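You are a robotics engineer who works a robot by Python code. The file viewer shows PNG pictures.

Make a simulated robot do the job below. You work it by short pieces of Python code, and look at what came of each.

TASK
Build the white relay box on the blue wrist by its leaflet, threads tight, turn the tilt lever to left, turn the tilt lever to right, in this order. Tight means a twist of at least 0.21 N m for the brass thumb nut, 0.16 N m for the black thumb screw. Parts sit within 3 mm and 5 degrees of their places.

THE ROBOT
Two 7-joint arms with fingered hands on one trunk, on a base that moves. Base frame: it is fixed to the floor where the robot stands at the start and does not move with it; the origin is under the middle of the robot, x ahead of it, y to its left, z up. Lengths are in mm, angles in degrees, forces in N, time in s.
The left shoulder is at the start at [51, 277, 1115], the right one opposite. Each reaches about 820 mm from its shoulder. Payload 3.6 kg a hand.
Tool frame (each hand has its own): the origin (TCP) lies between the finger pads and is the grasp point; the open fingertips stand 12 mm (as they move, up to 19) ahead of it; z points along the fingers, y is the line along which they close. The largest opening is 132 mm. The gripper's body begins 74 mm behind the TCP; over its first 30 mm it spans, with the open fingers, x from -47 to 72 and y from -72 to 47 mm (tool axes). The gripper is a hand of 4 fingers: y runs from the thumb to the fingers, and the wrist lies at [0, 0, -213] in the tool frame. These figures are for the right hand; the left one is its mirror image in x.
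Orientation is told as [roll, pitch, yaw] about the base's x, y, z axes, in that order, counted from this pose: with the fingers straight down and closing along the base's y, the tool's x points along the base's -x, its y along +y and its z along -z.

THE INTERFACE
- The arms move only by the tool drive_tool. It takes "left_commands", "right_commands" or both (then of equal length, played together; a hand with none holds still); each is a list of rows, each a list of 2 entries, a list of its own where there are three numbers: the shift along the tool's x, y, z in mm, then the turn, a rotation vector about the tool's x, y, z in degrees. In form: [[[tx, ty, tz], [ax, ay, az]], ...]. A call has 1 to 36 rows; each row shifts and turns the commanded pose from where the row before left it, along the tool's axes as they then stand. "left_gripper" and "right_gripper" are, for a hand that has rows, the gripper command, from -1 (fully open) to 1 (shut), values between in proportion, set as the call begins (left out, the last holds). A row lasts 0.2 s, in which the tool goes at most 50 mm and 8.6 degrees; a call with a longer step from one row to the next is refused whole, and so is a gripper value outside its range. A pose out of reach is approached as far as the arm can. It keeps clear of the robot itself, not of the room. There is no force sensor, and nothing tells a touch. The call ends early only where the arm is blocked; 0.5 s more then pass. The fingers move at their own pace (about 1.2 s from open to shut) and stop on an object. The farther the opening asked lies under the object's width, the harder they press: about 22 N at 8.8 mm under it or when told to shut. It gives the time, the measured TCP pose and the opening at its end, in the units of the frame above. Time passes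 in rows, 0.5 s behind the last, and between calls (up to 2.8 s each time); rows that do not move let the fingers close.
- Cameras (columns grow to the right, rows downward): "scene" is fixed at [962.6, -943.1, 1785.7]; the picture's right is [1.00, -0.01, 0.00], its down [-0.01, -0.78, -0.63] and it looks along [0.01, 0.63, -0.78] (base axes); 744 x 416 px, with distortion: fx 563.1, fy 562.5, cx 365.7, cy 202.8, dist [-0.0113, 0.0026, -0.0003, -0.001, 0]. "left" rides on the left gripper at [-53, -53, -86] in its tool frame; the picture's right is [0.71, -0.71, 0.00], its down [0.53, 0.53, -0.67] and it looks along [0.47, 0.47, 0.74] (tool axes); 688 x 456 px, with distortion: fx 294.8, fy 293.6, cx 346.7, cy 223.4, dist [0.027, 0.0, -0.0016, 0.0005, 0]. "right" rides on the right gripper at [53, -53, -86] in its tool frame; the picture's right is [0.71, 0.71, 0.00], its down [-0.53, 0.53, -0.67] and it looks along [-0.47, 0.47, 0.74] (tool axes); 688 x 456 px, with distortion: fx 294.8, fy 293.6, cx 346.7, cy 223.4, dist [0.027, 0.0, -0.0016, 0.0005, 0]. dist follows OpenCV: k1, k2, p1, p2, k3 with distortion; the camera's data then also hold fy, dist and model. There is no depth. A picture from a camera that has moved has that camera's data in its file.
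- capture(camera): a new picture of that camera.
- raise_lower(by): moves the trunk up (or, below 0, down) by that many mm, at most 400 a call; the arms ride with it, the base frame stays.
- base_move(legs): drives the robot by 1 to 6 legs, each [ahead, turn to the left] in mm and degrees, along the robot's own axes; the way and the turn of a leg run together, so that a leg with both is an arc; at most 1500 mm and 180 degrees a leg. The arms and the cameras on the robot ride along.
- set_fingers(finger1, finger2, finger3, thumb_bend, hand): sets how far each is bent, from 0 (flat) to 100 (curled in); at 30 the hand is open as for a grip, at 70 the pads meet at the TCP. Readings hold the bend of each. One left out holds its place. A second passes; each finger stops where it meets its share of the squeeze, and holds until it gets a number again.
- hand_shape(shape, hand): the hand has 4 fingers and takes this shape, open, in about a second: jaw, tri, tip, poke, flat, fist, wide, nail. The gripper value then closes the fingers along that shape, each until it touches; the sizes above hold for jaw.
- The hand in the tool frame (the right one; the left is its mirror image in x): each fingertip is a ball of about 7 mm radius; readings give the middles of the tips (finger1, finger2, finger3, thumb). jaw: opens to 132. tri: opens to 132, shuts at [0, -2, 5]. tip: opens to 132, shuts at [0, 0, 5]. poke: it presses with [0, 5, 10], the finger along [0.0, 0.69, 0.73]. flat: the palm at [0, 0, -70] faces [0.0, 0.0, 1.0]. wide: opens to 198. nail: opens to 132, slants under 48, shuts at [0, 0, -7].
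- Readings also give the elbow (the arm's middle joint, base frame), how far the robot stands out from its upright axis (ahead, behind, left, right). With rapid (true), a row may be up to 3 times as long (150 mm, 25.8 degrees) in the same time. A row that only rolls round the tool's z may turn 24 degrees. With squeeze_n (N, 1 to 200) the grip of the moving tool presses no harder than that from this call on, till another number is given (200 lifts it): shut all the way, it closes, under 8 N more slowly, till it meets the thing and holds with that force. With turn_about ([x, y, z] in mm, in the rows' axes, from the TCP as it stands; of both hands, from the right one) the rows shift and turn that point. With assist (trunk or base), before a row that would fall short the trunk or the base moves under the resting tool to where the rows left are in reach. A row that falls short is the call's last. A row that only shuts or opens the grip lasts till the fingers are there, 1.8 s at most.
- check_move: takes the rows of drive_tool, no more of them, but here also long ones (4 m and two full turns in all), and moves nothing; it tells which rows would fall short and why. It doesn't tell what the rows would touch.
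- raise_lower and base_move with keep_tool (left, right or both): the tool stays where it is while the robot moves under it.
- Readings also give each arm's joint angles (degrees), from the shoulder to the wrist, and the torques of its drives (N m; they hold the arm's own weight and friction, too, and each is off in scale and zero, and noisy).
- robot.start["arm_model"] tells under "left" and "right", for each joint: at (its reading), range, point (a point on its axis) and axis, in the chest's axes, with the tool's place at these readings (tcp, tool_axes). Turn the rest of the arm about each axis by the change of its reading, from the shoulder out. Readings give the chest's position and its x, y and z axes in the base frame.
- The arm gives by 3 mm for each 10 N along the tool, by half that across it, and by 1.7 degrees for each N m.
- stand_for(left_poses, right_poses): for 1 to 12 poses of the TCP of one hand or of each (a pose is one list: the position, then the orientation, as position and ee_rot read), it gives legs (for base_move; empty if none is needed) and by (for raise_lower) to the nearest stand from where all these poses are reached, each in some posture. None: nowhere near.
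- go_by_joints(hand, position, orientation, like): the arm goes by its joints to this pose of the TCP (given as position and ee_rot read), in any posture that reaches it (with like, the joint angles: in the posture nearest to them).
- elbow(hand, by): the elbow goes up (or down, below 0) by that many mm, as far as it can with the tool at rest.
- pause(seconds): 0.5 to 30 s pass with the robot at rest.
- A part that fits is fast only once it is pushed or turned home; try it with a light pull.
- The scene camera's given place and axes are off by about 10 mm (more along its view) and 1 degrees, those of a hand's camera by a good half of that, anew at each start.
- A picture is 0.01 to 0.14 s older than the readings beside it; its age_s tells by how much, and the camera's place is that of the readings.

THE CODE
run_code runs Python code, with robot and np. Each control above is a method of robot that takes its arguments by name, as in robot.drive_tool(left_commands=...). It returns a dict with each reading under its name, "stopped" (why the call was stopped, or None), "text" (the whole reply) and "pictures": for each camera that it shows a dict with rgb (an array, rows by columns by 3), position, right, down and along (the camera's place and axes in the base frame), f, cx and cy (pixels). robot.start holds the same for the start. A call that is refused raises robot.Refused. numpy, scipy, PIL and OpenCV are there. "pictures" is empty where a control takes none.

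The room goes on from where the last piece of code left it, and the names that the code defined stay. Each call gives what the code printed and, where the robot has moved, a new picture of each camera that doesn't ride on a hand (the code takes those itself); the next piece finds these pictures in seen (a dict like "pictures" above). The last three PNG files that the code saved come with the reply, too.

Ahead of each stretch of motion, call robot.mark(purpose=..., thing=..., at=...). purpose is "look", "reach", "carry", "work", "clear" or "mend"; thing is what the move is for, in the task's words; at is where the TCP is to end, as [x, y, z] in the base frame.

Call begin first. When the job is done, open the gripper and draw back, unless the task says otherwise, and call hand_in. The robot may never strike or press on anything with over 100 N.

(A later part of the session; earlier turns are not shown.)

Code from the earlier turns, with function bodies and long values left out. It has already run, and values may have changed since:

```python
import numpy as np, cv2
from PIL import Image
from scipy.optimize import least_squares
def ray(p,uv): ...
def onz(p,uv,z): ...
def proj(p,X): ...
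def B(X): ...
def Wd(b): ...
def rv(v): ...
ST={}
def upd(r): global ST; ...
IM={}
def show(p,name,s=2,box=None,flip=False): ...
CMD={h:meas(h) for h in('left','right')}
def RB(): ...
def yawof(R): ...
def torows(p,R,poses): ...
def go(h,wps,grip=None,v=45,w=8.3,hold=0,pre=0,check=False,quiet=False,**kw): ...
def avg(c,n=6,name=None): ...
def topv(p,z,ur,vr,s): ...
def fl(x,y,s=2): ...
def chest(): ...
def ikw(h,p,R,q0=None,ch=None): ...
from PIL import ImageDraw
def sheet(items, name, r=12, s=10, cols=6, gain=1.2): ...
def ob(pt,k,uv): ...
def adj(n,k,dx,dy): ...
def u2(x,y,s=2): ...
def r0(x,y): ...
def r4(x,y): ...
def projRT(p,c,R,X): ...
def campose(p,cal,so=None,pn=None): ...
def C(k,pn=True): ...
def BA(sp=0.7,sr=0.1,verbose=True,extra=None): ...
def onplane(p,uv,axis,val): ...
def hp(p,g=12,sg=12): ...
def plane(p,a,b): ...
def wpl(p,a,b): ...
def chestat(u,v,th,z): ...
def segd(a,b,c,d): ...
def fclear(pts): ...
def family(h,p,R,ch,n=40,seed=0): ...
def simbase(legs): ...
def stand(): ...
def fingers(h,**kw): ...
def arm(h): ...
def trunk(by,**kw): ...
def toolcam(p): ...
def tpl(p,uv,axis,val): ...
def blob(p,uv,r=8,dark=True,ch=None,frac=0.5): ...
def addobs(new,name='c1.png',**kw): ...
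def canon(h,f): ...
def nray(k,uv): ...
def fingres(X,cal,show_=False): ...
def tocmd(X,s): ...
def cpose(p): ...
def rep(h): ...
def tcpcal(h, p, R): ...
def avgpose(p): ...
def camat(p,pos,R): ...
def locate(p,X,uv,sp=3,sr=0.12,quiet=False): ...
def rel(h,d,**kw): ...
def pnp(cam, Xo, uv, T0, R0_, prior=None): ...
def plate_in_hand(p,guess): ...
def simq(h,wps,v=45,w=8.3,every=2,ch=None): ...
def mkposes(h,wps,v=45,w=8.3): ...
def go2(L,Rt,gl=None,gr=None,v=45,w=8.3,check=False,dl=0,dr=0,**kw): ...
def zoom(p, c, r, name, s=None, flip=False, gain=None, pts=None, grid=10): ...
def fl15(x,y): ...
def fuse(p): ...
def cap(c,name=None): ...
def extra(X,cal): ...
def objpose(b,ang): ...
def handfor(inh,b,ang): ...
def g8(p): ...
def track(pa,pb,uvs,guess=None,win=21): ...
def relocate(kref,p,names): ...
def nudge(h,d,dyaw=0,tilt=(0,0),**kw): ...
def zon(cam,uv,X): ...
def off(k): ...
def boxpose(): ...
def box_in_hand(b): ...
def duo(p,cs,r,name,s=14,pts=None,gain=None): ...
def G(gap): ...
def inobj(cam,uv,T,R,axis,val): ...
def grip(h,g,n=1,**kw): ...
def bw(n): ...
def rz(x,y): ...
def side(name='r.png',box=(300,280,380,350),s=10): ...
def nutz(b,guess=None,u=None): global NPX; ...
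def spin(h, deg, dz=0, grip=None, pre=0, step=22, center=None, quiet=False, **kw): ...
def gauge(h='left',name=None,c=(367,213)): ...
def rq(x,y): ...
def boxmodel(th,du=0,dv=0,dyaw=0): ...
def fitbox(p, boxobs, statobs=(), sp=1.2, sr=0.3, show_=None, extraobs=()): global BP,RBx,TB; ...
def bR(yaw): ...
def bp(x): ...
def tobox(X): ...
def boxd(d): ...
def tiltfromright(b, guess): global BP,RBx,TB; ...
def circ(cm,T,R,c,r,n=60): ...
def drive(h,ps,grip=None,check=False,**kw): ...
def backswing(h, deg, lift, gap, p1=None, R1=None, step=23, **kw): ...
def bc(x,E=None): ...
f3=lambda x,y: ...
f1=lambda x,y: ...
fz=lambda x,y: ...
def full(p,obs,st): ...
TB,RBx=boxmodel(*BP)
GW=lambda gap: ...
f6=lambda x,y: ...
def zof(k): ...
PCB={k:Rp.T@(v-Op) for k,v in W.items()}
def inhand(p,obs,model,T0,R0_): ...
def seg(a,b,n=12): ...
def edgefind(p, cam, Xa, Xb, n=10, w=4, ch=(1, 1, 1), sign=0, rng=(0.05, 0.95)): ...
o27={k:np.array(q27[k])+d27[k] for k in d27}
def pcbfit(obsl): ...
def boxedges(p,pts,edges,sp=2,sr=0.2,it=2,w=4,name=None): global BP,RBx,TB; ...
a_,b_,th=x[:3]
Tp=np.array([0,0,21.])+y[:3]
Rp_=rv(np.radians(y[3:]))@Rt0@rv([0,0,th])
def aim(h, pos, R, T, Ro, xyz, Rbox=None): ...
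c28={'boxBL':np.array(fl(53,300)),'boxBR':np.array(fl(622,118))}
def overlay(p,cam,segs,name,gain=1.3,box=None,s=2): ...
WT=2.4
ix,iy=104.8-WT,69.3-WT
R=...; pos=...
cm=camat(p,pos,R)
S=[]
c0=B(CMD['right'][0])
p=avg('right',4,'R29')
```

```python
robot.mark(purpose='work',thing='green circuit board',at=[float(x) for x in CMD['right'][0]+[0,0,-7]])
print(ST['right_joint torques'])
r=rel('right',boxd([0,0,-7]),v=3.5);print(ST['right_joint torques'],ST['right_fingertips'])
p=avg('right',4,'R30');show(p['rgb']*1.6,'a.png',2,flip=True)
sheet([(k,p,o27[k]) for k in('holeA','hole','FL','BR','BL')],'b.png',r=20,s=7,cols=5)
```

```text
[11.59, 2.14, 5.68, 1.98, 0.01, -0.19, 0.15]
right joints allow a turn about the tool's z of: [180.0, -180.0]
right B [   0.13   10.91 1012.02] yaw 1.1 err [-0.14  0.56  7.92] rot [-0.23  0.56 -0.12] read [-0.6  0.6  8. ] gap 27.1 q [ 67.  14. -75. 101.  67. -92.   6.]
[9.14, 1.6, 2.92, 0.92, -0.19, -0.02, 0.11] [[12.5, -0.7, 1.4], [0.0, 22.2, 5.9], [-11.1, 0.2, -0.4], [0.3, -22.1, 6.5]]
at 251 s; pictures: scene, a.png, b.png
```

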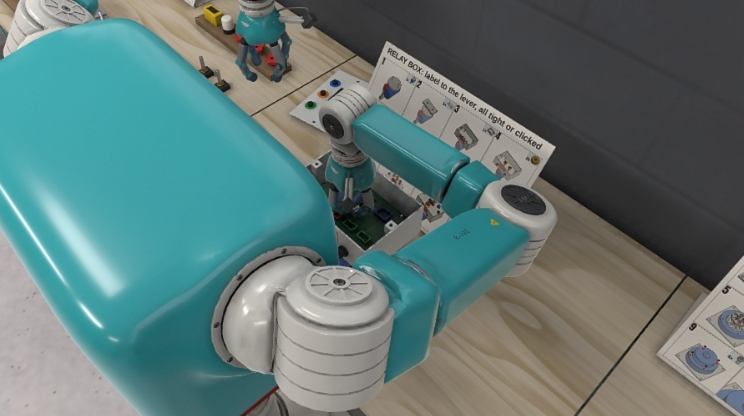

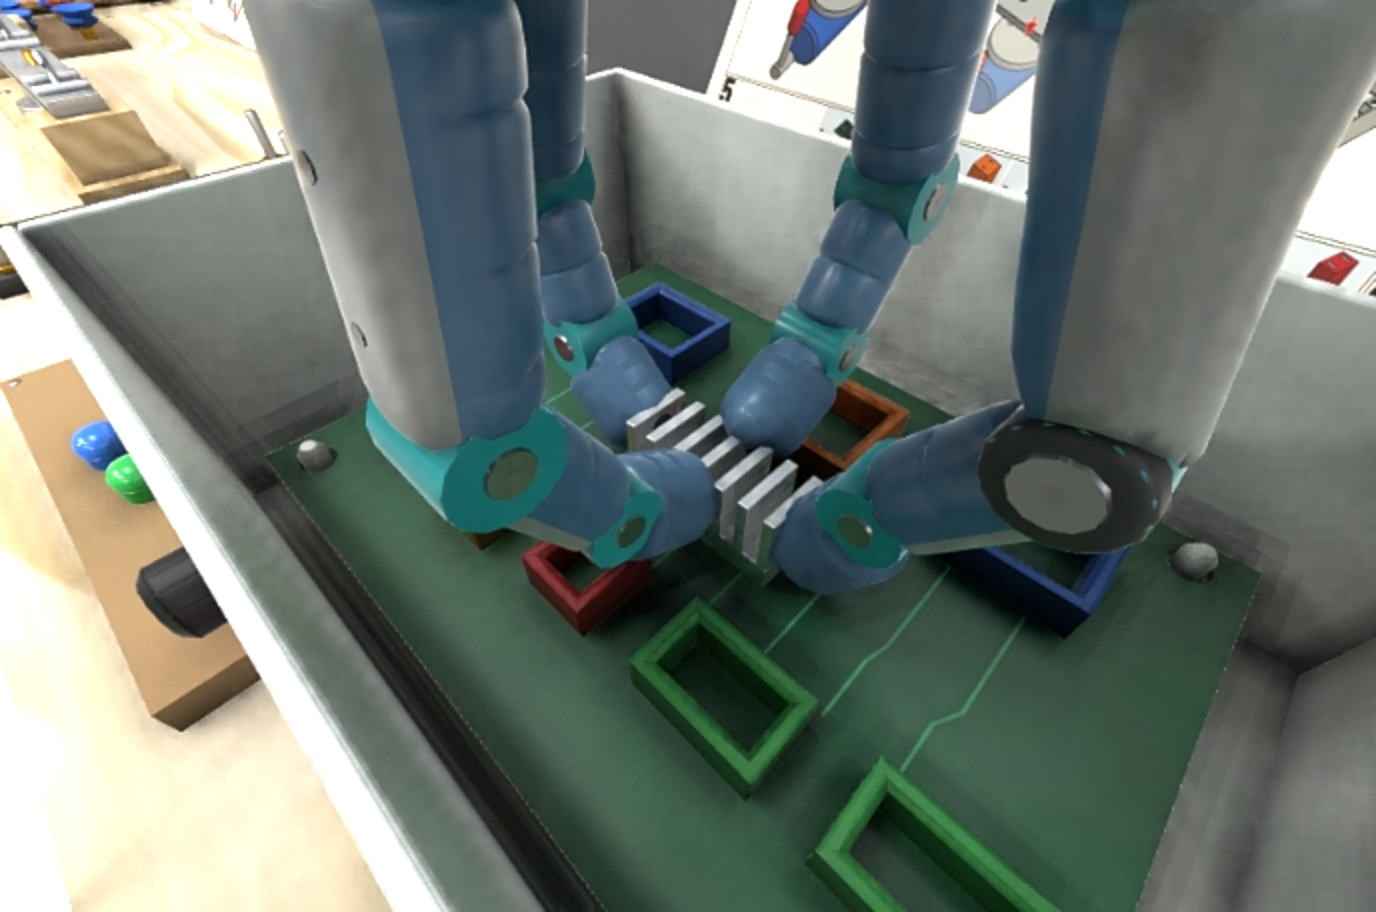

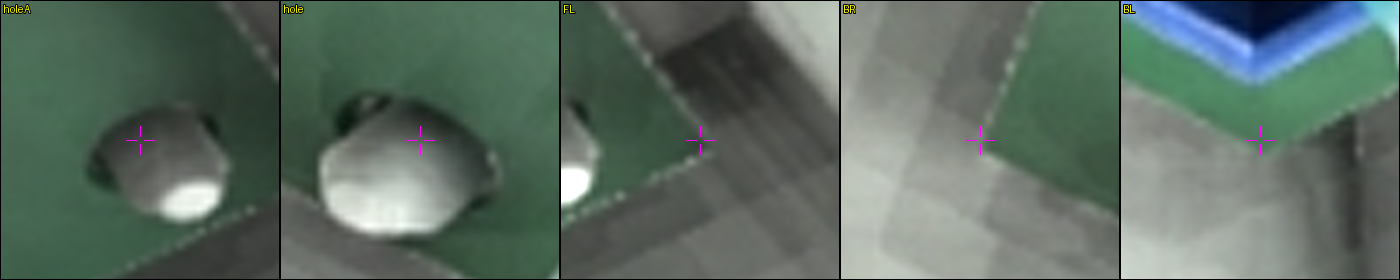

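```python
def pcbpose(p,obs):
    c,s=np.cos(-th),np.sin(-th);Rz=rv([0,0,-th]);M={'hole':PCB['hole'],'holeA':PCB['holeA'],'FL':Rz@[-a_,-b_,0],'BR':Rz@[a_,b_,0],'BL':Rz@[-a_,b_,0]}
    return inhand(p,obs,M,Tp,Rp_)
p=IM['R30']
o30={'FL':o27['FL']+np.array([10,13])/7,'BR':o27['BR']+np.array([2,10])/7,'BL':o27['BL']+np.array([0,12])/7}
T_,R_=pcbpose(p,o30)
BPS=np.array([1,0.3,0.3,0.3])
pos,R=boxedges(p,[('boxBR',np.array(fl(618,69))+[0,0.5]),([ix,iy,-72.6],np.array(fl(1297,672)))],
 [([-104.8,-69.3,0],[104.8,-69.3,0],dict(n=14,rng=(0.03,0.65),ch=(0,0,1))),([-104.8,-69.3,0],[-104.8,69.3,0],dict(n=6,rng=(0.03,0.3),ch=(0,0,1))),
  ([-ix,iy,0],[ix,iy,0],dict(n=5,rng=(0.05,0.45),ch=(1,1,1))),([-ix,iy,0],[ix,iy,0],dict(n=3,rng=(0.84,0.92),ch=(1,1,1)))],w=3)
print('hand in box',tobox(pos))
for k in('hole','holeA'):print(k,tobox(pos+R@(T_+R_@PCB[k])))
# pins' tips over the board, from the picture alone
tc=toolcam(p)
for k,uv in[('holeA',o27['holeA']+np.array([50,60])/7),('hole',o27['hole']+np.array([-68,68])/7)]:
    o,d=ray(tc,uv);o=R_.T@(o-T_);d=R_.T@d;t=(PCB[k][:2]-o[:2])@d[:2]/(d[:2]@d[:2]);print(k,'pin tip in board frame',o+t*d)
```

```text
in tool [-2.41 -0.6  20.77] rot [-0.4   0.62  0.53] res [ 0. -0. -0.  0.  0.  0.]
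BP [-0.42  0.15 -0.32 -0.24] hand shift [-0.45 -1.4  -0.15] [ 0.18 -0.16  0.13] res [-1.   0.3  0.4  0.1  0.1  0.2  0.2  0.3  0.4  0.4 -0.6 -0.5 -0.4 -0.3 -0.   0.1  0.5 -0.1  0.1  0.1  0.2 -0.   0.4  1.   1.  -0.5 -1.  -1.1]
hand in box [  1.18  -4.08 -25.05]
hole [ 72.93  50.55 -46.6 ]
holeA [-69.37 -53.33 -44.97]
holeA pin tip in board frame [-71.94 -51.36   4.66]
hole pin tip in board frame [71.74 50.94  5.25]
at 251 s; pictures: none, as the robot has not moved
```

```python
r=rel('right',boxd([0,0,-6]),v=6);print(ST['right_joint torques'],ST['right_fingertips'])
p=avg('right',3,'R31')
r=rel('right',boxd([0,0,14]),v=7);print(ST['right_joint torques'],ST['right_fingertips'])
p2=avg('right',3,'R32');show(p2['rgb']*1.6,'a.png',2,flip=True)
sheet([(k,pp,o27[k]) for pp in (IM['R30'],p,p2) for k in('holeA','hole','BL')],'b.png',r=20,s=7,cols=3)
```

```text
right joints allow a turn about the tool's z of: [180.0, -180.0]
right B [  -0.74   10.78 1010.6 ] yaw 1.1 err [-1.05  0.42 12.51] rot [-0.14  0.61 -0.05] read [-0.2 -0.2 12. ] gap 27.1 q [ 67.  14. -75. 100.  67. -92.   6.]
[6.34, 1.31, -0.44, -0.77, -0.32, 0.34, 0.2] [[11.4, -0.3, 1.2], [0.4, 21.2, 5.2], [-11.1, 0.2, -0.4], [0.3, -22.1, 6.5]]
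right joints allow a turn about the tool's z of: [180.0, -180.0]
right B [   0.89   10.96 1012.81] yaw 1.1 err [0.68 0.6  0.71] rot [-0.36  0.28 -0.08] read [0.4 0.5 0.4] gap 27.0 q [ 68.  14. -75. 101.  67. -92.   6.]
[12.7, 2.77, 7.44, 2.65, -0.1, -0.57, 0.1] [[11.4, -0.3, 1.2], [-0.1, 21.4, 5.9], [-11.1, 0.2, -0.4], [0.3, -22.1, 6.5]]
at 252 s; pictures: scene, a.png, b.png
```

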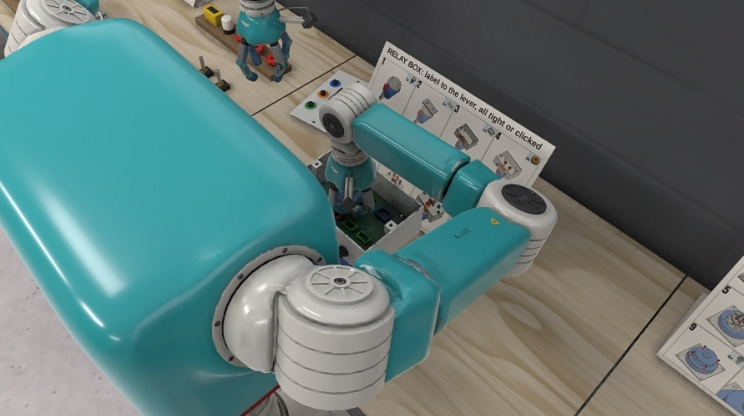

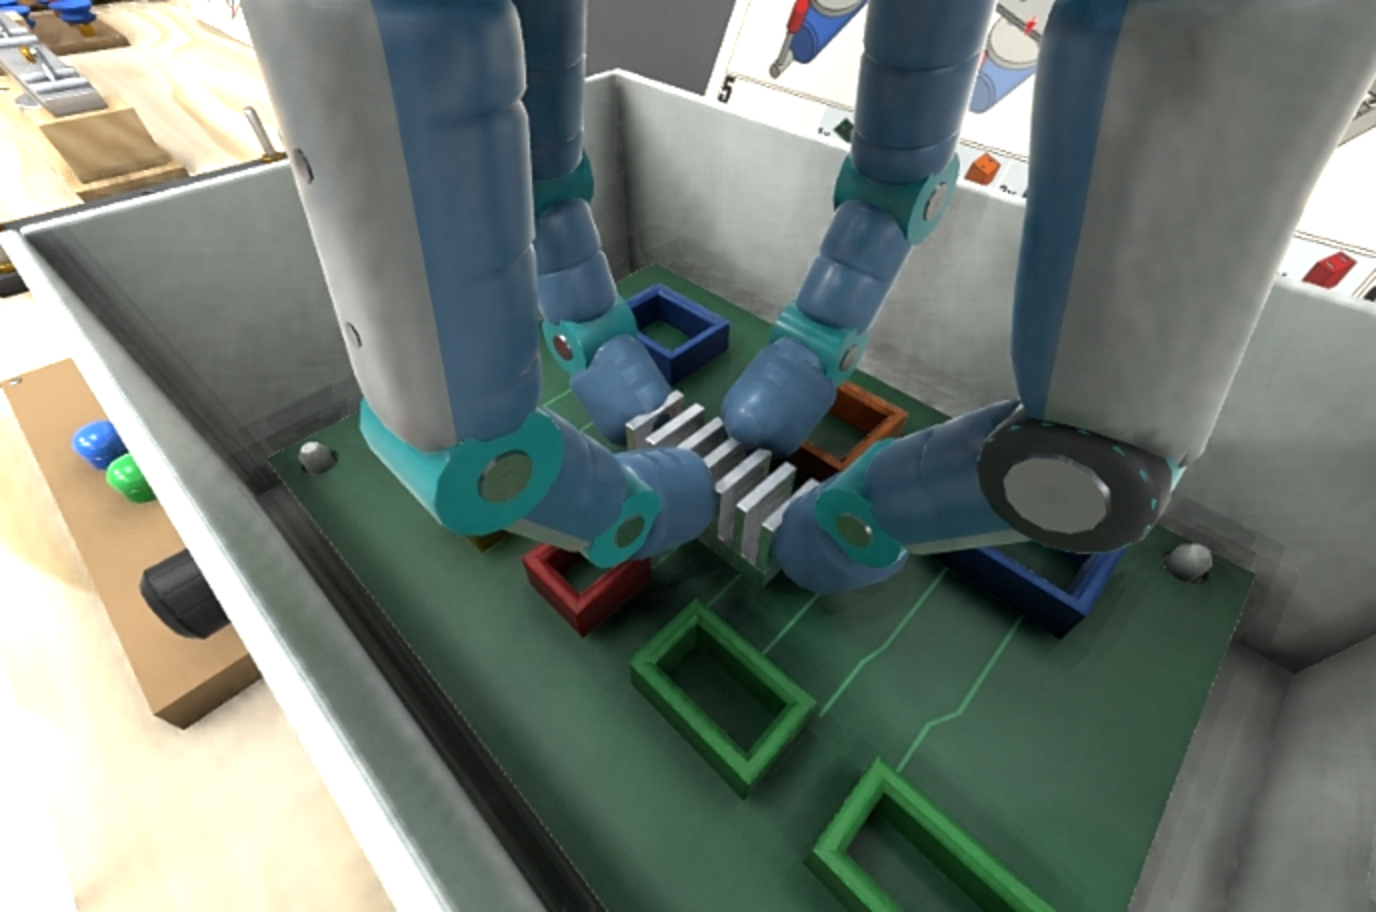

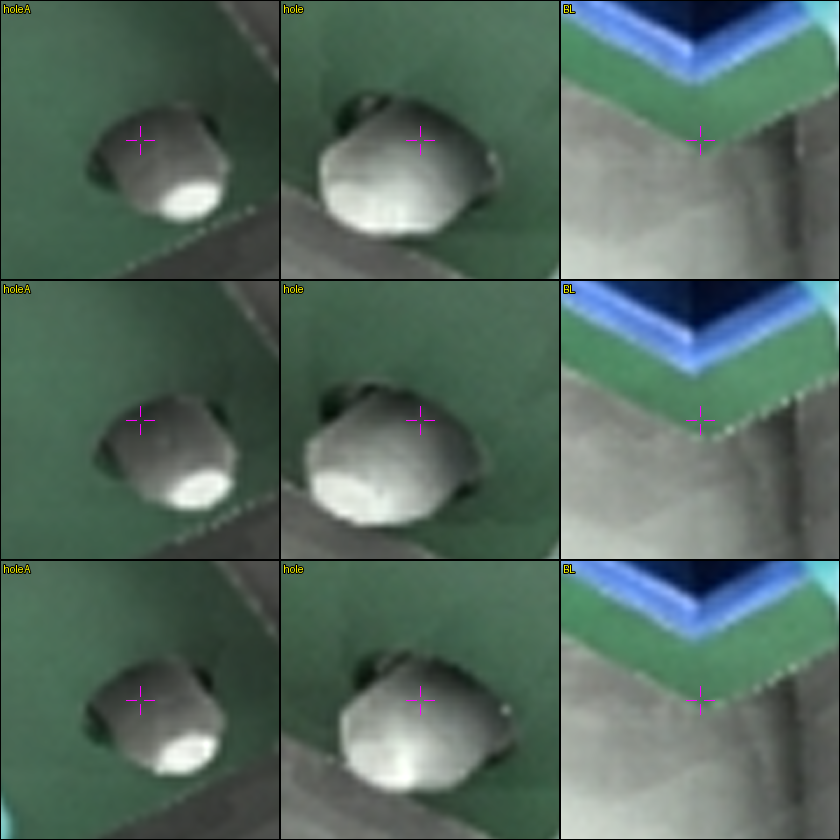

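```python
r=rel('right',boxd([0,0,3.5]),v=7);print(ST['right_joint torques'],ST['right_fingertips'])
p3=avg('right',3,'R33')
sheet([(k,pp,o27[k]) for pp in (p2,p3) for k in('holeA','hole','BL')],'b.png',r=20,s=7,cols=3)
```

```text
right joints allow a turn about the tool's z of: [180.0, -180.0]
right B [   0.68   10.32 1018.51] yaw 1.1 err [ 0.5  -0.03  2.92] rot [-0.27  0.44 -0.08] read [1.  0.  3.4] gap 26.5 q [ 68.  14. -75. 101.  68. -93.   7.]
[11.97, 1.81, 5.72, 1.8, 0.11, 0.1, 0.08] [[11.6, 0.5, 0.6], [-0.1, 21.4, 5.9], [-11.1, 0.2, -0.4], [0.3, -22.1, 6.5]]
at 253 s; pictures: scene, b.png
```

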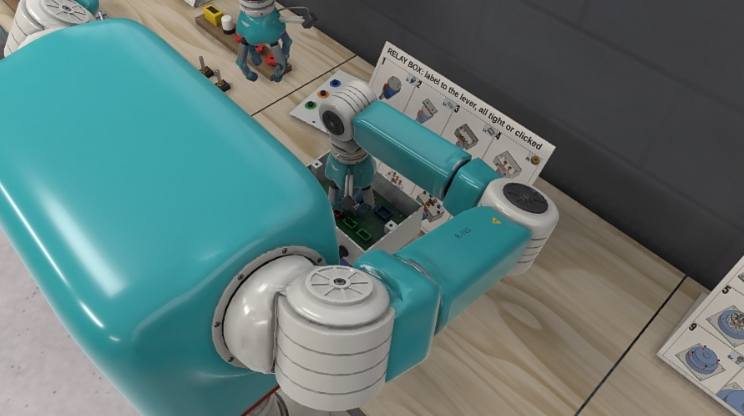

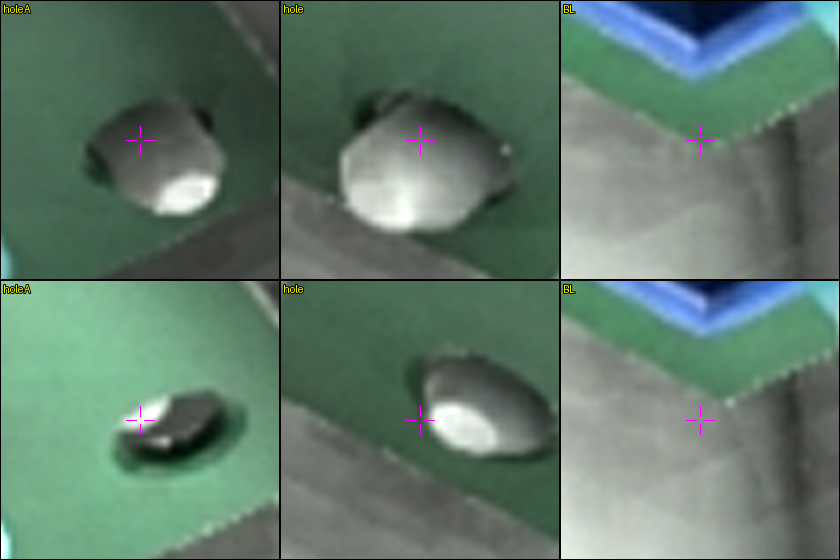

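```python
r=rel('right',boxd([0,0,5]),v=7);print(ST['right_joint torques'],ST['right_fingertips'])
p=avg('right',4,'R34');show(p['rgb']*1.6,'a.png',2,flip=True)
sheet([(k,p,o27[k]) for k in('holeA','hole','FL','BR','BL')],'b.png',r=14,s=10,cols=5)
```

```text
right joints allow a turn about the tool's z of: [180.0, -180.0]
right B [   0.54    9.82 1023.92] yaw 1.1 err [ 0.38 -0.53  3.32] rot [-0.06  0.14 -0.12] read [ 1.  -0.5  2.9] gap 26.8 q [ 68.  14. -74. 102.  68. -94.   7.]
[12.11, 1.0, 5.65, 1.96, -0.21, -0.14, 0.15] [[11.6, 0.5, 0.6], [-0.1, 21.4, 5.9], [-11.1, 0.2, -0.4], [0.3, -22.1, 6.5]]
at 253 s; pictures: scene, a.png, b.png
```

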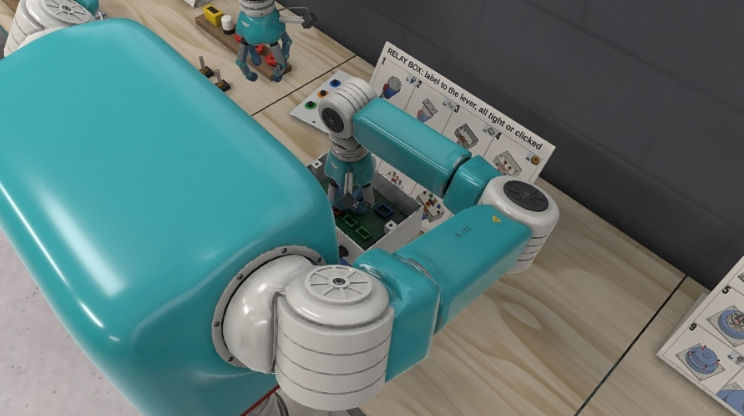

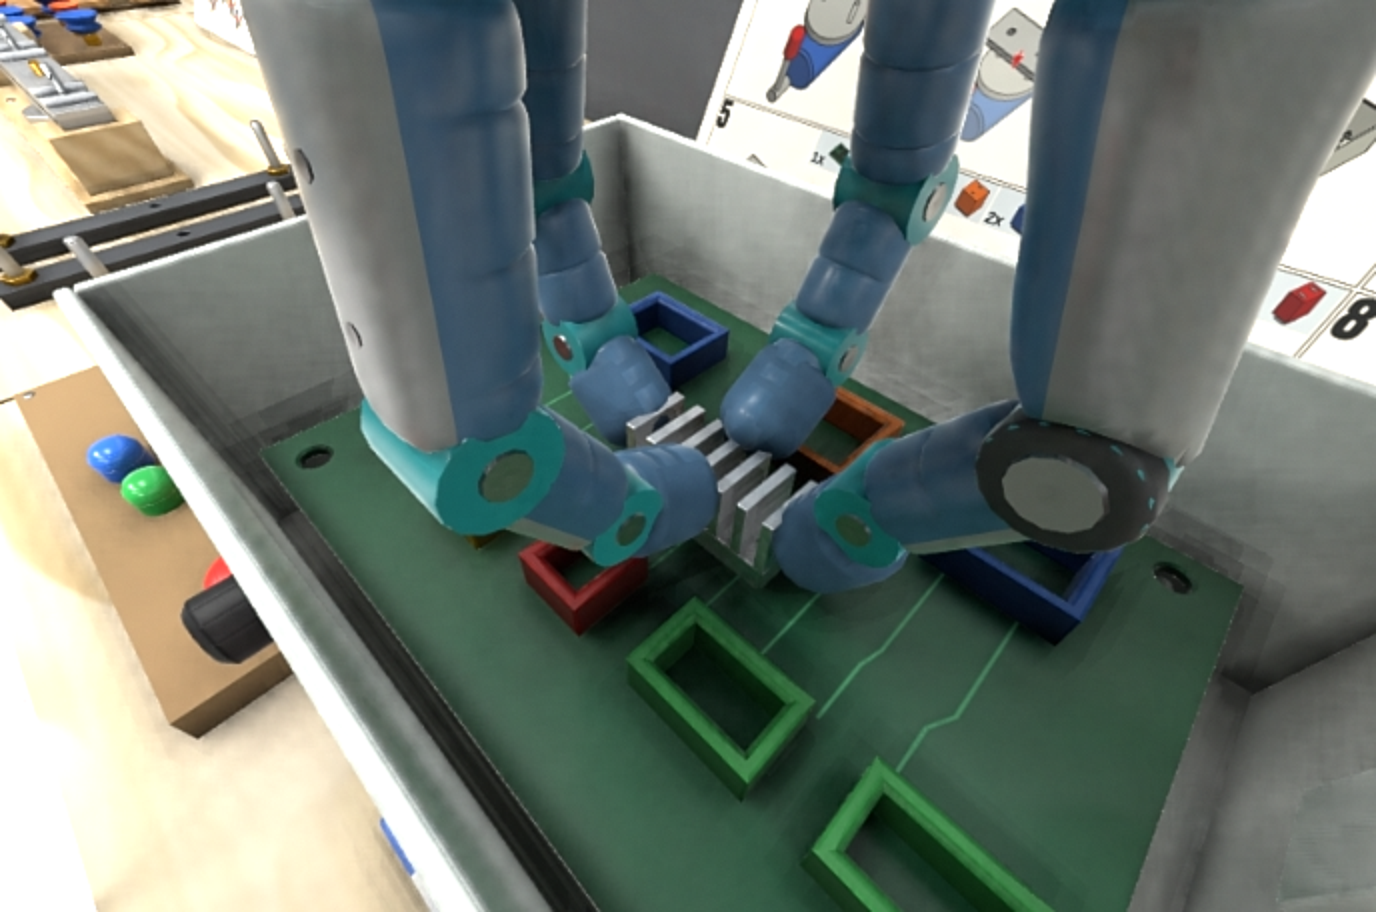

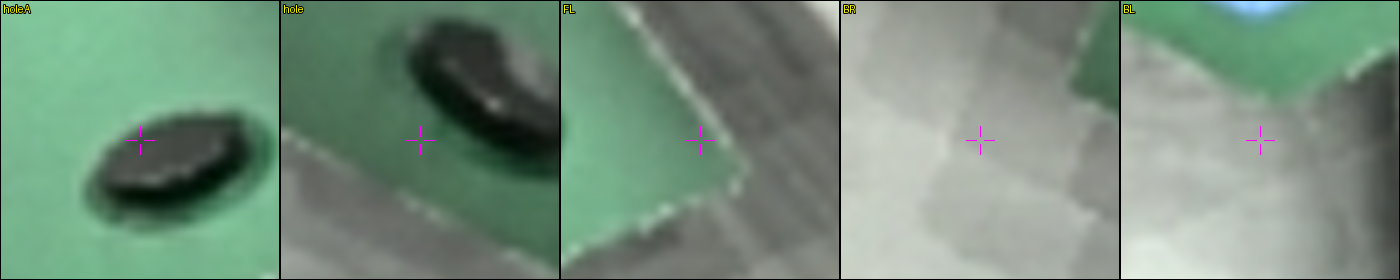

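```python
p=IM['R34']
o34={k:o27[k]+d for k,d in dict(holeA=(3.8,3.0),hole=(7.8,-4.3),FL=(5.1,3.5),BR=(8.7,-5.2),BL=(1.8,-3.5)).items()}
T_,R_=pcbpose(p,o34)
BP=np.array([-0.32,0.14,-0.35,0.05]);BPS=np.array([0.5,0.3,0.3,0.3]);TB,RBx=boxmodel(*BP)
pts=[c28['boxBL']+[0.8,0],c28['boxBR']+[0,1.0],np.array(fl(1265,702))+[0.3,-0.5]];q=track(IM['R28'],p,pts,win=13);print(q-np.array(pts))
EDG=[([-104.8,-69.3,0],[104.8,-69.3,0],dict(n=14,rng=(0.03,0.65),ch=(0,0,1))),([-104.8,-69.3,0],[-104.8,69.3,0],dict(n=6,rng=(0.03,0.3),ch=(0,0,1))),
  ([-ix,iy,0],[ix,iy,0],dict(n=5,rng=(0.05,0.45),ch=(1,1,1))),([-ix,iy,0],[ix,iy,0],dict(n=3,rng=(0.84,0.92),ch=(1,1,1)))]
sheet([('a',p,x) for x in q],'b.png',r=14,s=10,cols=3)
pos,R=boxedges(p,[('boxBL',q[0]),('boxBR',q[1]),([ix,iy,-72.6],q[2])],EDG,w=2.5)
print('hand in box',tobox(pos))
for k in('hole','holeA'):print(k,tobox(pos+R@(T_+R_@PCB[k])))
t1=aim('right',pos,R,T_,R_,[0,0,-37]);t2=aim('right',pos,R,T_,R_,[0,0,-44.5])
```

```text
in tool [-0.79  0.81 22.02] rot [-2.11  0.22 -0.17] res [ 0.7 -0.2 -0.3  0.  -0.4  0.   0.3  0.1 -0.5  0. ]
[[-1.47  4.36]
 [ 1.19  1.73]
 [ 5.9   4.5 ]]
BP [-0.25  0.18 -0.37  0.08] hand shift [-1.82  0.92 -0.05] [-0.    0.04 -0.01] res [ 1.7 -0.6  0.2  0.1  0.5 -1.1 -0.2 -0.2 -0.  -0.6 -0.6 -0.6 -0.5 -0.5  0.7  0.6 -0.3 -0.3  0.3  0.2  0.1 -0.   0.1  0.   0.   1.1 -0.2 -0.4 -0.3 -0.6 -0.6]
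hand in box [ -0.09  -2.77 -13.03]
hole [ 71.53  48.71 -36.26]
holeA [-72.91 -52.14 -33.84]
move [ 0.89  0.92 -2.01] turn [2.13 0.62 0.37]
move [ 0.92  0.92 -9.51] turn [2.13 0.62 0.37]
at 253 s; pictures: b.png
```

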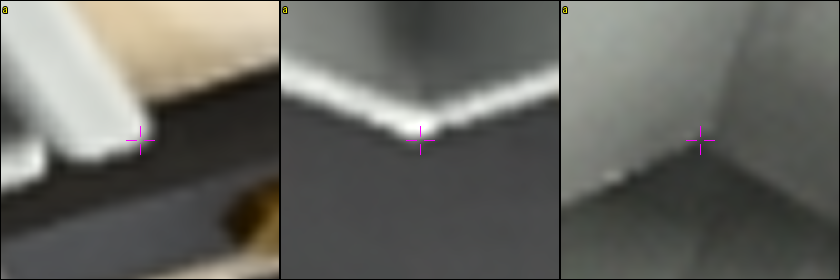

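```python
r=go('right',[(*t1,4),(*t2,4)]);print(ST['right_joint torques'])
pics=[avg('right',3)]
for i in range(3):
    r=rel('right',boxd([0,0,-2]),v=4);print(ST['right_joint torques']);pics.append(avg('right',3))
sheet([(k+str(i),pp,o34[k]) for k in('holeA','hole') for i,pp in enumerate(pics)],'b.png',r=20,s=7,cols=4)
```

```text
right joints allow a turn about the tool's z of: [180.0, -180.0]
right B [   0.86   11.58 1013.72] yaw 1.6 err [-0.22  0.3   2.63] rot [-0.24  0.5   0.07] read [-0.9 -0.   3.1] gap 26.9 q [ 68.  15. -76. 103.  65. -92.   7.]
[11.39, 1.56, 6.03, 1.13, -0.54, -0.3, 0.12]
right joints allow a turn about the tool's z of: [180.0, -180.0]
right B [   0.02   11.51 1013.34] yaw 1.7 err [-1.06  0.24  4.25] rot [-0.18  0.46  0.15] read [-1.1  0.7  4.7] gap 26.3 q [ 68.  15. -76. 103.  65. -92.   7.]
[11.52, 1.35, 4.89, 1.19, -0.5, -0.14, 0.07]
right joints allow a turn about the tool's z of: [180.0, -180.0]
right B [   0.03   10.77 1012.44] yaw 1.6 err [-1.07 -0.5   5.36] rot [-0.16  0.55  0.1 ] read [-1.5 -0.2  5.4] gap 26.3 q [ 67.  15. -76. 103.  65. -92.   7.]
[9.93, 2.34, 4.21, -0.22, -0.47, -0.3, 0.12]
right joints allow a turn about the tool's z of: [180.0, -180.0]
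right B [   0.01   10.92 1012.15] yaw 1.7 err [-1.09 -0.36  7.06] rot [-0.17  0.57  0.17] read [-1.5 -0.1  7.1] gap 26.3 q [ 67.  15. -76. 103.  65. -92.   7.]
[9.99, 2.98, 3.48, 0.07, -0.77, -0.15, 0.07]
at 256 s; pictures: scene, b.png
```

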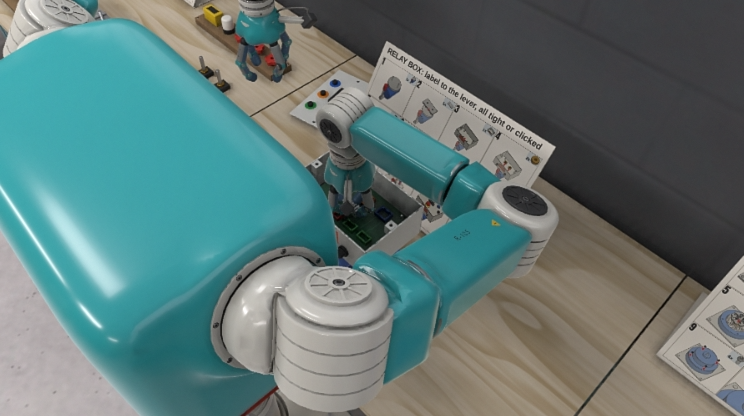

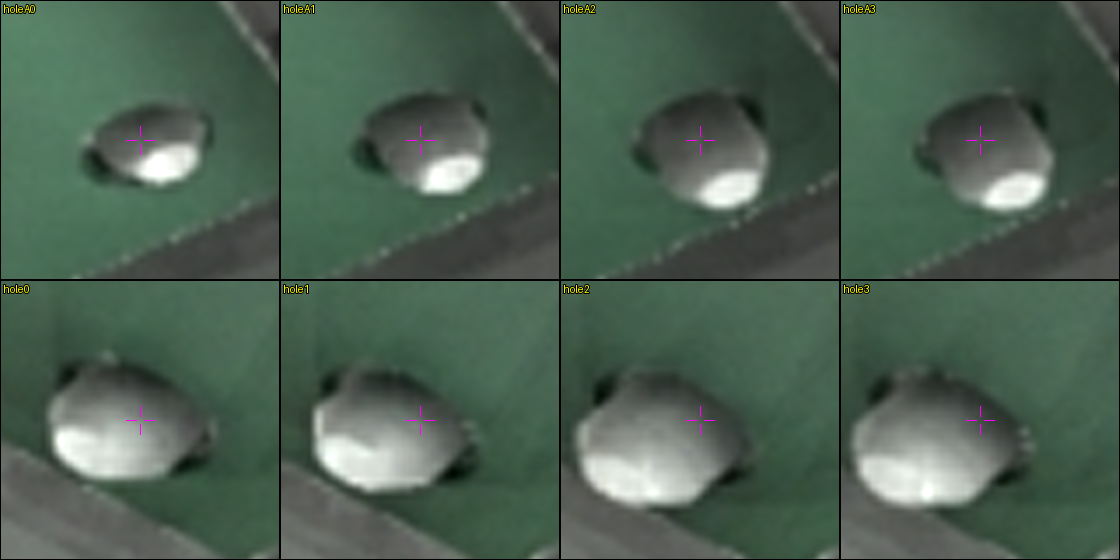

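```python
r=rel('right',boxd([0,0,-12]),v=6);print(ST['right_joint torques'],ST['right_fingertips']);pa=avg('right',3)
zp=B(cpose(pa)[0])[2]
r=rel('right',boxd([0,0,18]),v=9);print(ST['right_joint torques'],ST['right_fingertips']);pb=avg('right',3,'R35')
sheet([(k+str(i),pp,o34[k]) for k in('holeA','hole') for i,pp in enumerate([pics[-1],pa,pb])],'b.png',r=20,s=7,cols=3)
```

```text
right joints allow a turn about the tool's z of: [180.0, -180.0]
right B [   0.51   10.1  1009.62] yaw 1.7 err [-0.65 -1.18 16.53] rot [0.18 0.74 0.19] read [-0.3 -1.1 17.2] gap 29.5 q [ 67.  14. -76. 102.  64. -91.   7.]
[3.91, 1.35, -2.03, -2.06, -0.69, 0.74, 0.08] [[11.7, 0.0, 0.8], [-0.1, 22.4, 5.0], [-11.5, -0.1, -0.3], [-0.2, -22.6, 5.1]]
right joints allow a turn about the tool's z of: [180.0, -180.0]
right B [   0.35   12.38 1013.29] yaw 1.7 err [-0.73  1.11  2.2 ] rot [-0.34  0.42  0.17] read [-1.6  1.6  2.6] gap 28.3 q [ 68.  15. -76. 103.  65. -92.   7.]
[13.36, 3.19, 7.83, 1.07, -0.76, -0.54, -0.02] [[12.2, 0.3, 1.0], [0.1, 22.0, 5.7], [-9.6, -0.3, -0.1], [0.5, -21.7, 4.8]]
at 258 s; pictures: scene, b.png
```

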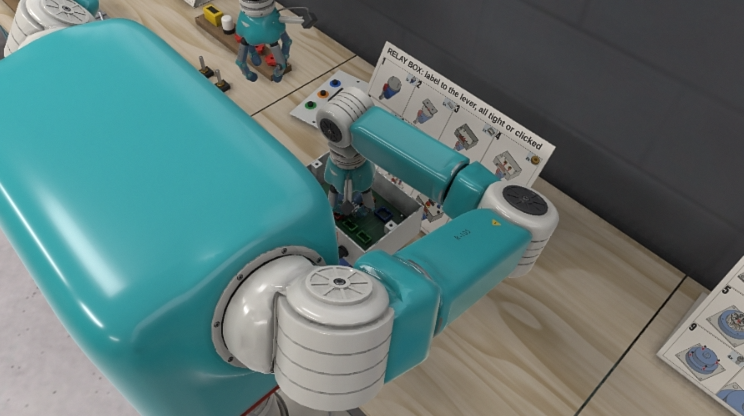

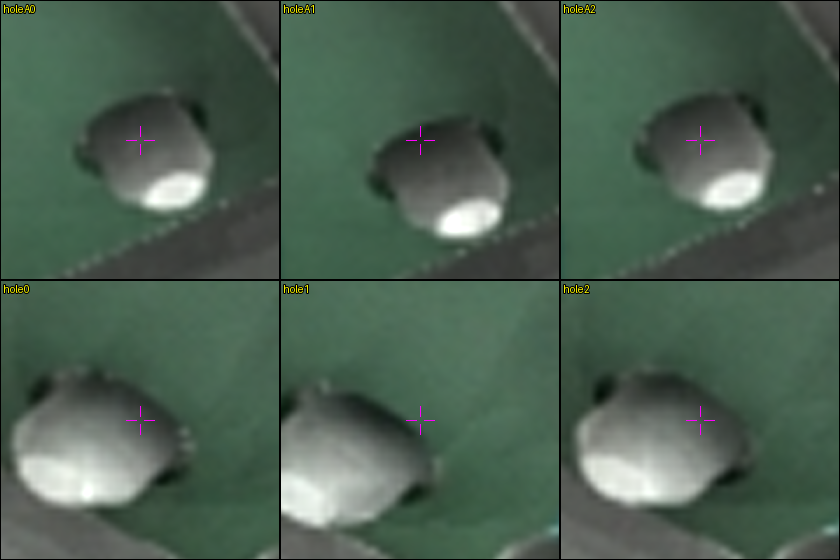

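```python
for k,r_,a,b in[('R25',12.5,(510,474),(629,532)),('R24',13.7,(507,475),(616,547)),('R23',31.5,(394,518),(528,609)),('R22',42.3,(332,535),(466,648))]:
    print(k,r_,[tpl(IM[k],fl(*q),1,-hw).round(1) for hw in(8,) for q in(a,b)])
for k,r_,a,b in[('R25',22.1,(1058,492),(854,531)),('R23',33.3,(1172,522),(927,570)),('R22',42.7,(1252,535),(982,602))]:
    print('thumb',k,r_,[tpl(IM[k],fl(*q),0,hw).round(1) for hw in(9,) for q in(a,b)])
# outline of finger 1's side face in R25
for nm,q in[('knuckle outer',(440,500)),('knuckle far outer',(367,420)),('2nd outer',(590,555)),('2nd outer b',(605,568)),('mid outer',(520,524))]:
    print(nm,tpl(IM['R25'],fl(*q),1,8 if 'far' in nm else -8).round(1))
zoom(IM['L32'],fl(640,480),45,'a.png',s=9)
zoom(IM['L32'],fl(350,730),70,'b.png',s=7)
zoom(IM['L32'],fl(670,365),35,'c.png',s=12)
```

```text
R25 12.5 [array([ 41.4,  -8. , -32.5]), array([28.1, -8. , -9.2])]
R24 13.7 [array([ 41.7,  -8. , -32.6]), array([30.6, -8. , -8.1])]
R23 31.5 [array([ 52.1,  -8. , -35.7]), array([44.7, -8. , -9.7])]
R22 42.3 [array([ 56.4,  -8. , -37.7]), array([ 52.8,  -8. , -11.4])]
thumb R25 22.1 [array([  9. , -46.4, -34.6]), array([  9. , -30.7, -12.7])]
thumb R23 33.3 [array([  9. , -53.9, -37.3]), array([  9. , -40.5, -14.5])]
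thumb R22 42.7 [array([  9. , -57.8, -39.5]), array([  9. , -47. , -15.2])]
knuckle outer [ 48.2  -8.  -34.6]
knuckle far outer [ 47.7   8.  -33.3]
2nd outer [ 34.8  -8.  -10.8]
2nd outer b [32.9 -8.  -5.4]
mid outer [ 42.1  -8.  -24.9]
a.png px = (322,170) + xy/9
b.png px = (442,20) + xy/7
c.png px = (317,238) + xy/12
at 258 s; pictures: a.png, b.png, c.png
```

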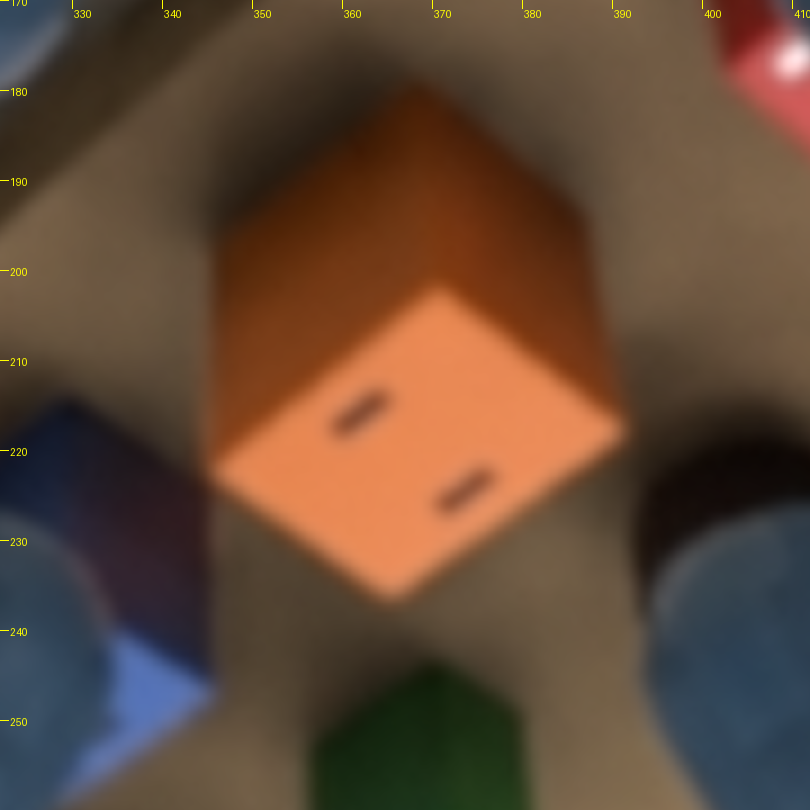

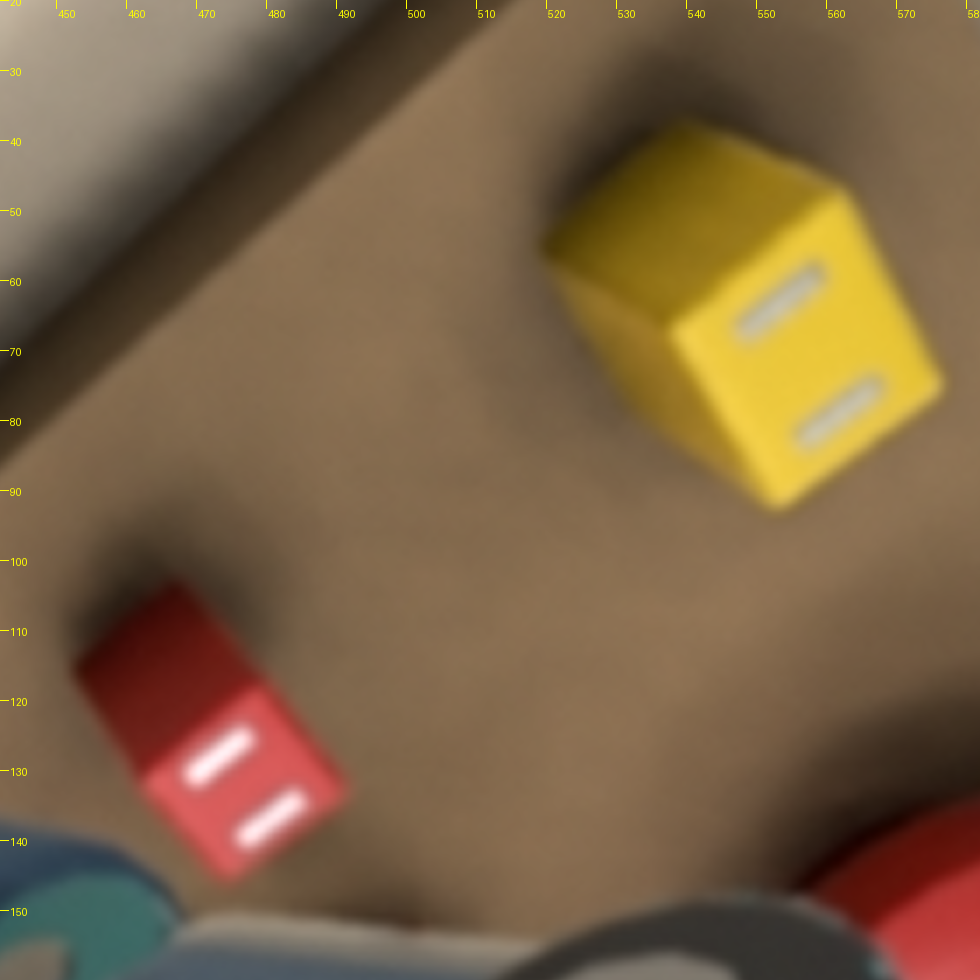

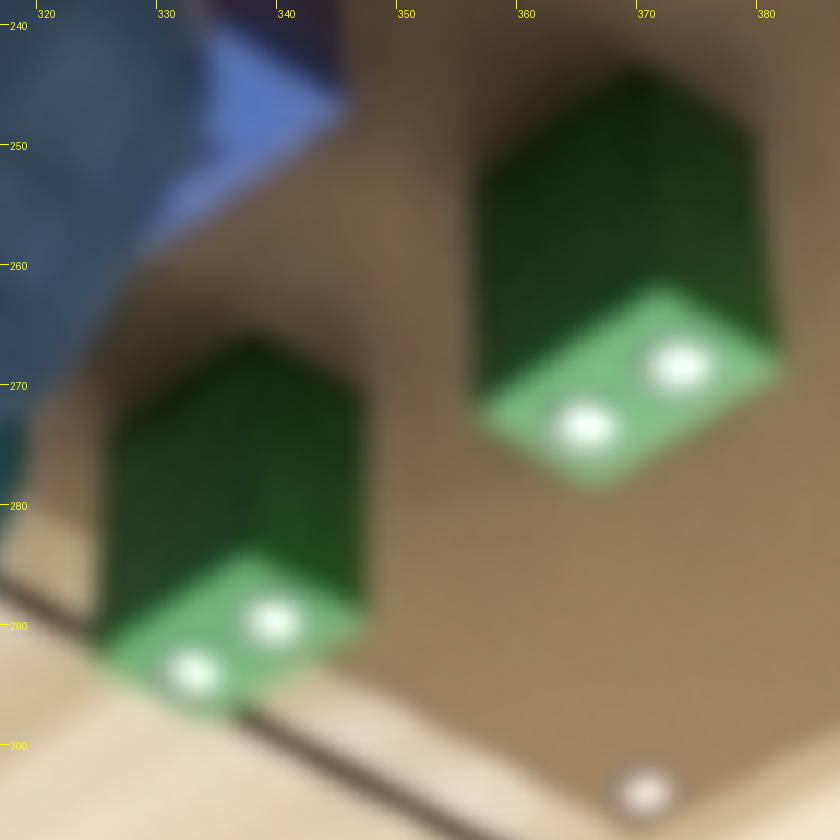

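```python
SG={'BR':(1,1),'FR':(1,-1),'FL':(-1,-1),'BL':(-1,1)}
def cuboid(cam,top,base,z0=838.5,x0=None):
    c=B(onz(cam,np.mean(list(top.values()),0),z0+28))
    def pts(x):
        R=rv([0,0,np.radians(x[2])]);return [Wd(np.r_[x[:2],z0]+R@[SG[k][0]*x[3]/2,SG[k][1]*x[4]/2,h]) for d,h in((top,x[5]),(base,0)) for k in d]
    s=least_squares(lambda x:(proj(cam,pts(x))-np.array(list(top.values())+list(base.values()))).ravel(),[c[0],c[1],0,20,15,28]);return s.x,np.abs(s.fun).max()
cm=camat(IM['L32'],*avgpose(IM['L32']))
fa=lambda x,y:(322+x/9,170+y/9);fb=lambda x,y:(442+x/7,20+y/7);fc=lambda x,y:(317+x/12,238+y/12)
PART={}
for nm,f,t,b in[('orange',fa,dict(BR=(440,286),FR=(628,432),FL=(392,604),BL=(210,470)),dict(BR=(420,78),FR=(585,218),BL=(215,240))),
('yellow',fb,dict(BR=(851,190),FR=(944,385),FL=(776,513),BL=(670,330)),dict(BR=(690,118),BL=(539,245))),
('red1',fb,dict(BR=(260,683),FR=(352,792),FL=(230,885),BL=(138,788)),dict(BR=(178,578),BL=(71,668))),
('green1',fc,dict(BR=(660,283),FR=(790,366),FL=(596,494),BL=(470,415)),dict(BR=(640,60),FR=(756,132),BL=(476,182))),
('green2',fc,dict(BR=(248,547),FR=(372,622),FL=(212,725),BL=(95,652)),dict(BR=(252,327),FR=(365,392),BL=(108,436)))]:
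    x,e=cuboid(cm,{k:f(*v) for k,v in t.items()},{k:f(*v) for k,v in b.items()});PART[nm]=x;print(nm,x.round(1),round(e,1))
# sockets in the board's frame
def sock(key,cam,T,R,cs):
    X=np.array([inobj(cam,q,T,R,2,8) for q in cs]);print(key,X[:,:2].round(1).tolist());return X
Rz=rv([0,0,-th])
p=IM['R34'];tc=toolcam(p);Rq=R_@Rz
for nm,cs in[('g1',[(698,600),(815,709),(742,795),(627,660)]),('g2',[(880,760),(804,856)]),('blueL',[(660,292),(728,333),(676,368)]),('blueR',[(1076,622)]),('redM',[(521,555),(574,601),(647,562)]),('orange',[(903,424),(843,465)])]:
    sock(nm,tc,T_,Rq,[fl(*q) for q in cs])
c3=C('R3');Tq=np.mean([onz(c3,blob(IM['R3'],uv,r=6,dark=False,ch=(1,-0.5,0)),821.5) for uv in(fl(797,528),fl(1100,808))],0)
show(IM['R3']['rgb']*1.8,'a.png',6,(120,30,300,205),flip=True)
```

```text
orange [-333.5   -8.8    1.3   27.4   23.2   31.8] 0.7
yellow [-190.8   -4.9    1.4   12.6   19.8   24.8] 0.3
red1 [-238.6   -6.3    3.3   12.2   14.9   25.1] 0.5
green1 [-379.9  -62.5    3.5   21.2   14.    25. ] 0.7
green2 [-427.7  -64.2    2.9   20.6   14.    24.4] 0.5
g1 [[14.7, -21.1], [39.1, -21.9], [38.9, -38.0], [14.3, -36.5]]
g2 [[49.4, -21.1], [48.7, -37.6]]
blueL [[-61.0, 42.6], [-34.3, 41.6], [-32.9, 21.1]]
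blueR [[60.6, 20.8]]
redM [[-13.2, -36.9], [0.5, -36.0], [3.3, -22.1]]
orange [[15.8, 43.5], [13.7, 23.1]]
at 258 s; pictures: a.png
```

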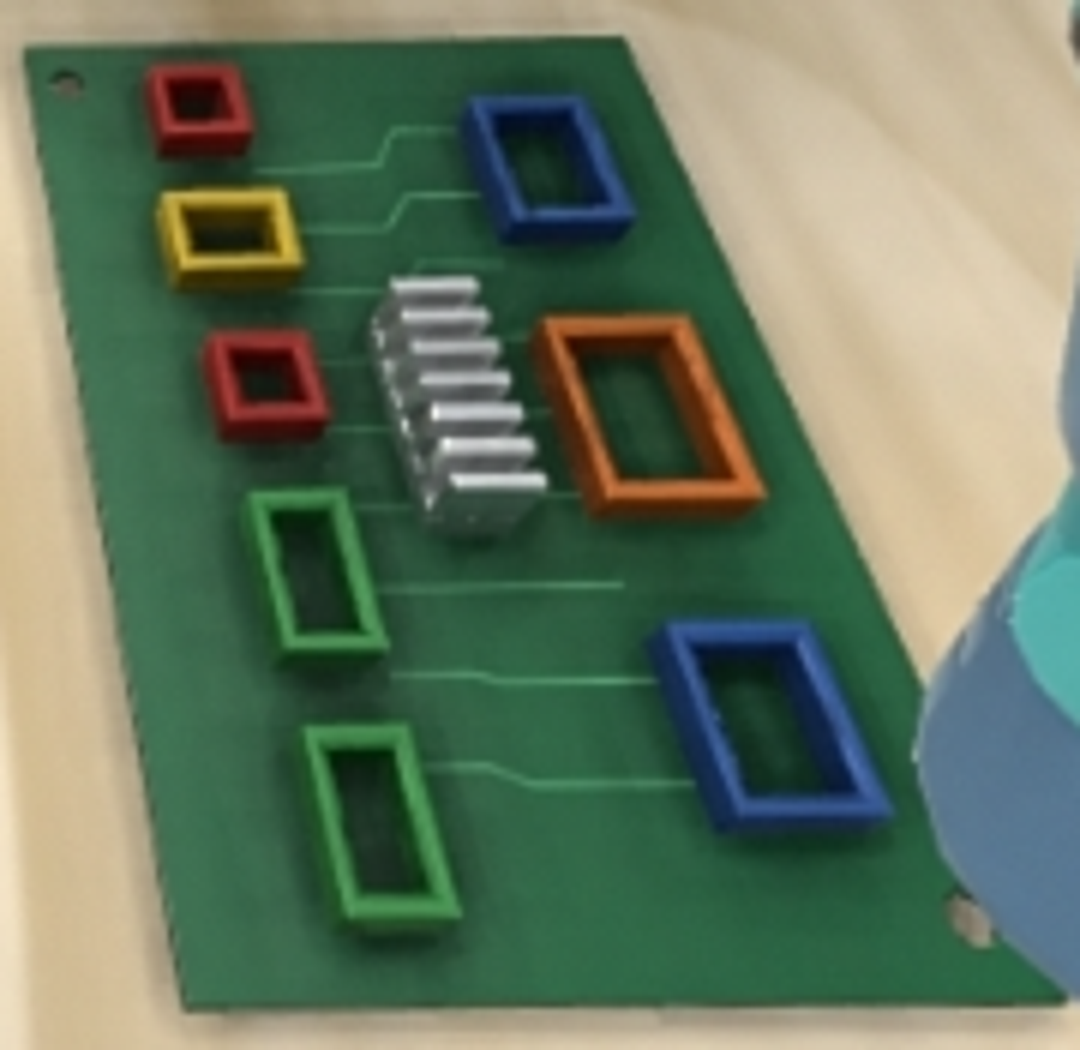

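```python
robot.mark(purpose='clear',thing='green circuit board',at=[float(x) for x in Wd((230,14,1120))])
c0=B(CMD['right'][0])
r=go('right',[(c0+boxd([0,0,2]),None),(c0+boxd([0,0,20]),None,18),(c0+boxd([0,0,62]),None,42)],grip=GW(52),pre=1)
p=avg('right',4,'R36');show(p['rgb']*1.5,'a.png',2,flip=True)
robot.mark(purpose='reach',thing='orange relay',at=[float(x) for x in Wd((-333.5,-8.8,870))])
r=upd(robot.hand_shape(shape='tip',hand='left'));print(ST['left_fingertips'],ST['left_bend'])
Lw=[((-310,30,1030),45),((-331.5,-9.5,940),85,40),((-331.5,-9.5,908),91.3,32)]
Rw=[((70,14,1110),15),((230,14,1120),46)]
simq('left',Lw,w=12,every=2);simq('right',Rw,w=12,every=3)
```

```text
right joints allow a turn about the tool's z of: [170.0, -180.0]
right B [   2.     12.38 1076.96] yaw 1.7 err [1.19 1.12 3.88] rot [-0.2   0.46  0.12] read [1.6 0.7 4. ] gap 51.6 q [ 72.  16. -69. 106.  72. -98.   9.]
[[-94.0, -0.1, -7.2], [0.2, 70.7, 5.4], [91.8, -0.1, -5.1], [-0.4, -72.6, 6.0]] [8.0, 31.0, 10.0, 31.0]
1 [-293.   47. 1097.] [ 54.  75. -57. 125. -95.  87. -18.] 0.0 [-529. -118. 1329.] 357
3 [-304.   36. 1052.] [  48.   75.  -58.  126. -102.   82.    3.] 0.0 [-535. -133. 1311.] 342
5 [-315.   20. 1008.] [  41.   75.  -60.  125. -109.   78.   24.] 0.0 [-540. -149. 1291.] 336
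7 [-326.    0.  962.] [  33.   74.  -61.  124. -116.   73.   43.] 0.0 [-543. -167. 1270.] 341
9 [-332.  -10.  908.] [  27.   70.  -62.  118. -123.   70.   57.] 0.0 [-537. -178. 1237.] 340
1 [  35.   13. 1092.] [ 72.  22. -68. 112.  75. -99.   2.] 0.0 [ 321.   33. 1270.] 348
4 [ 150.   14. 1115.] [ 68.  44. -63. 127.  82. -98. -26.] 0.0 [ 437.    6. 1292.] 393
at 261 s; pictures: scene, a.png
```

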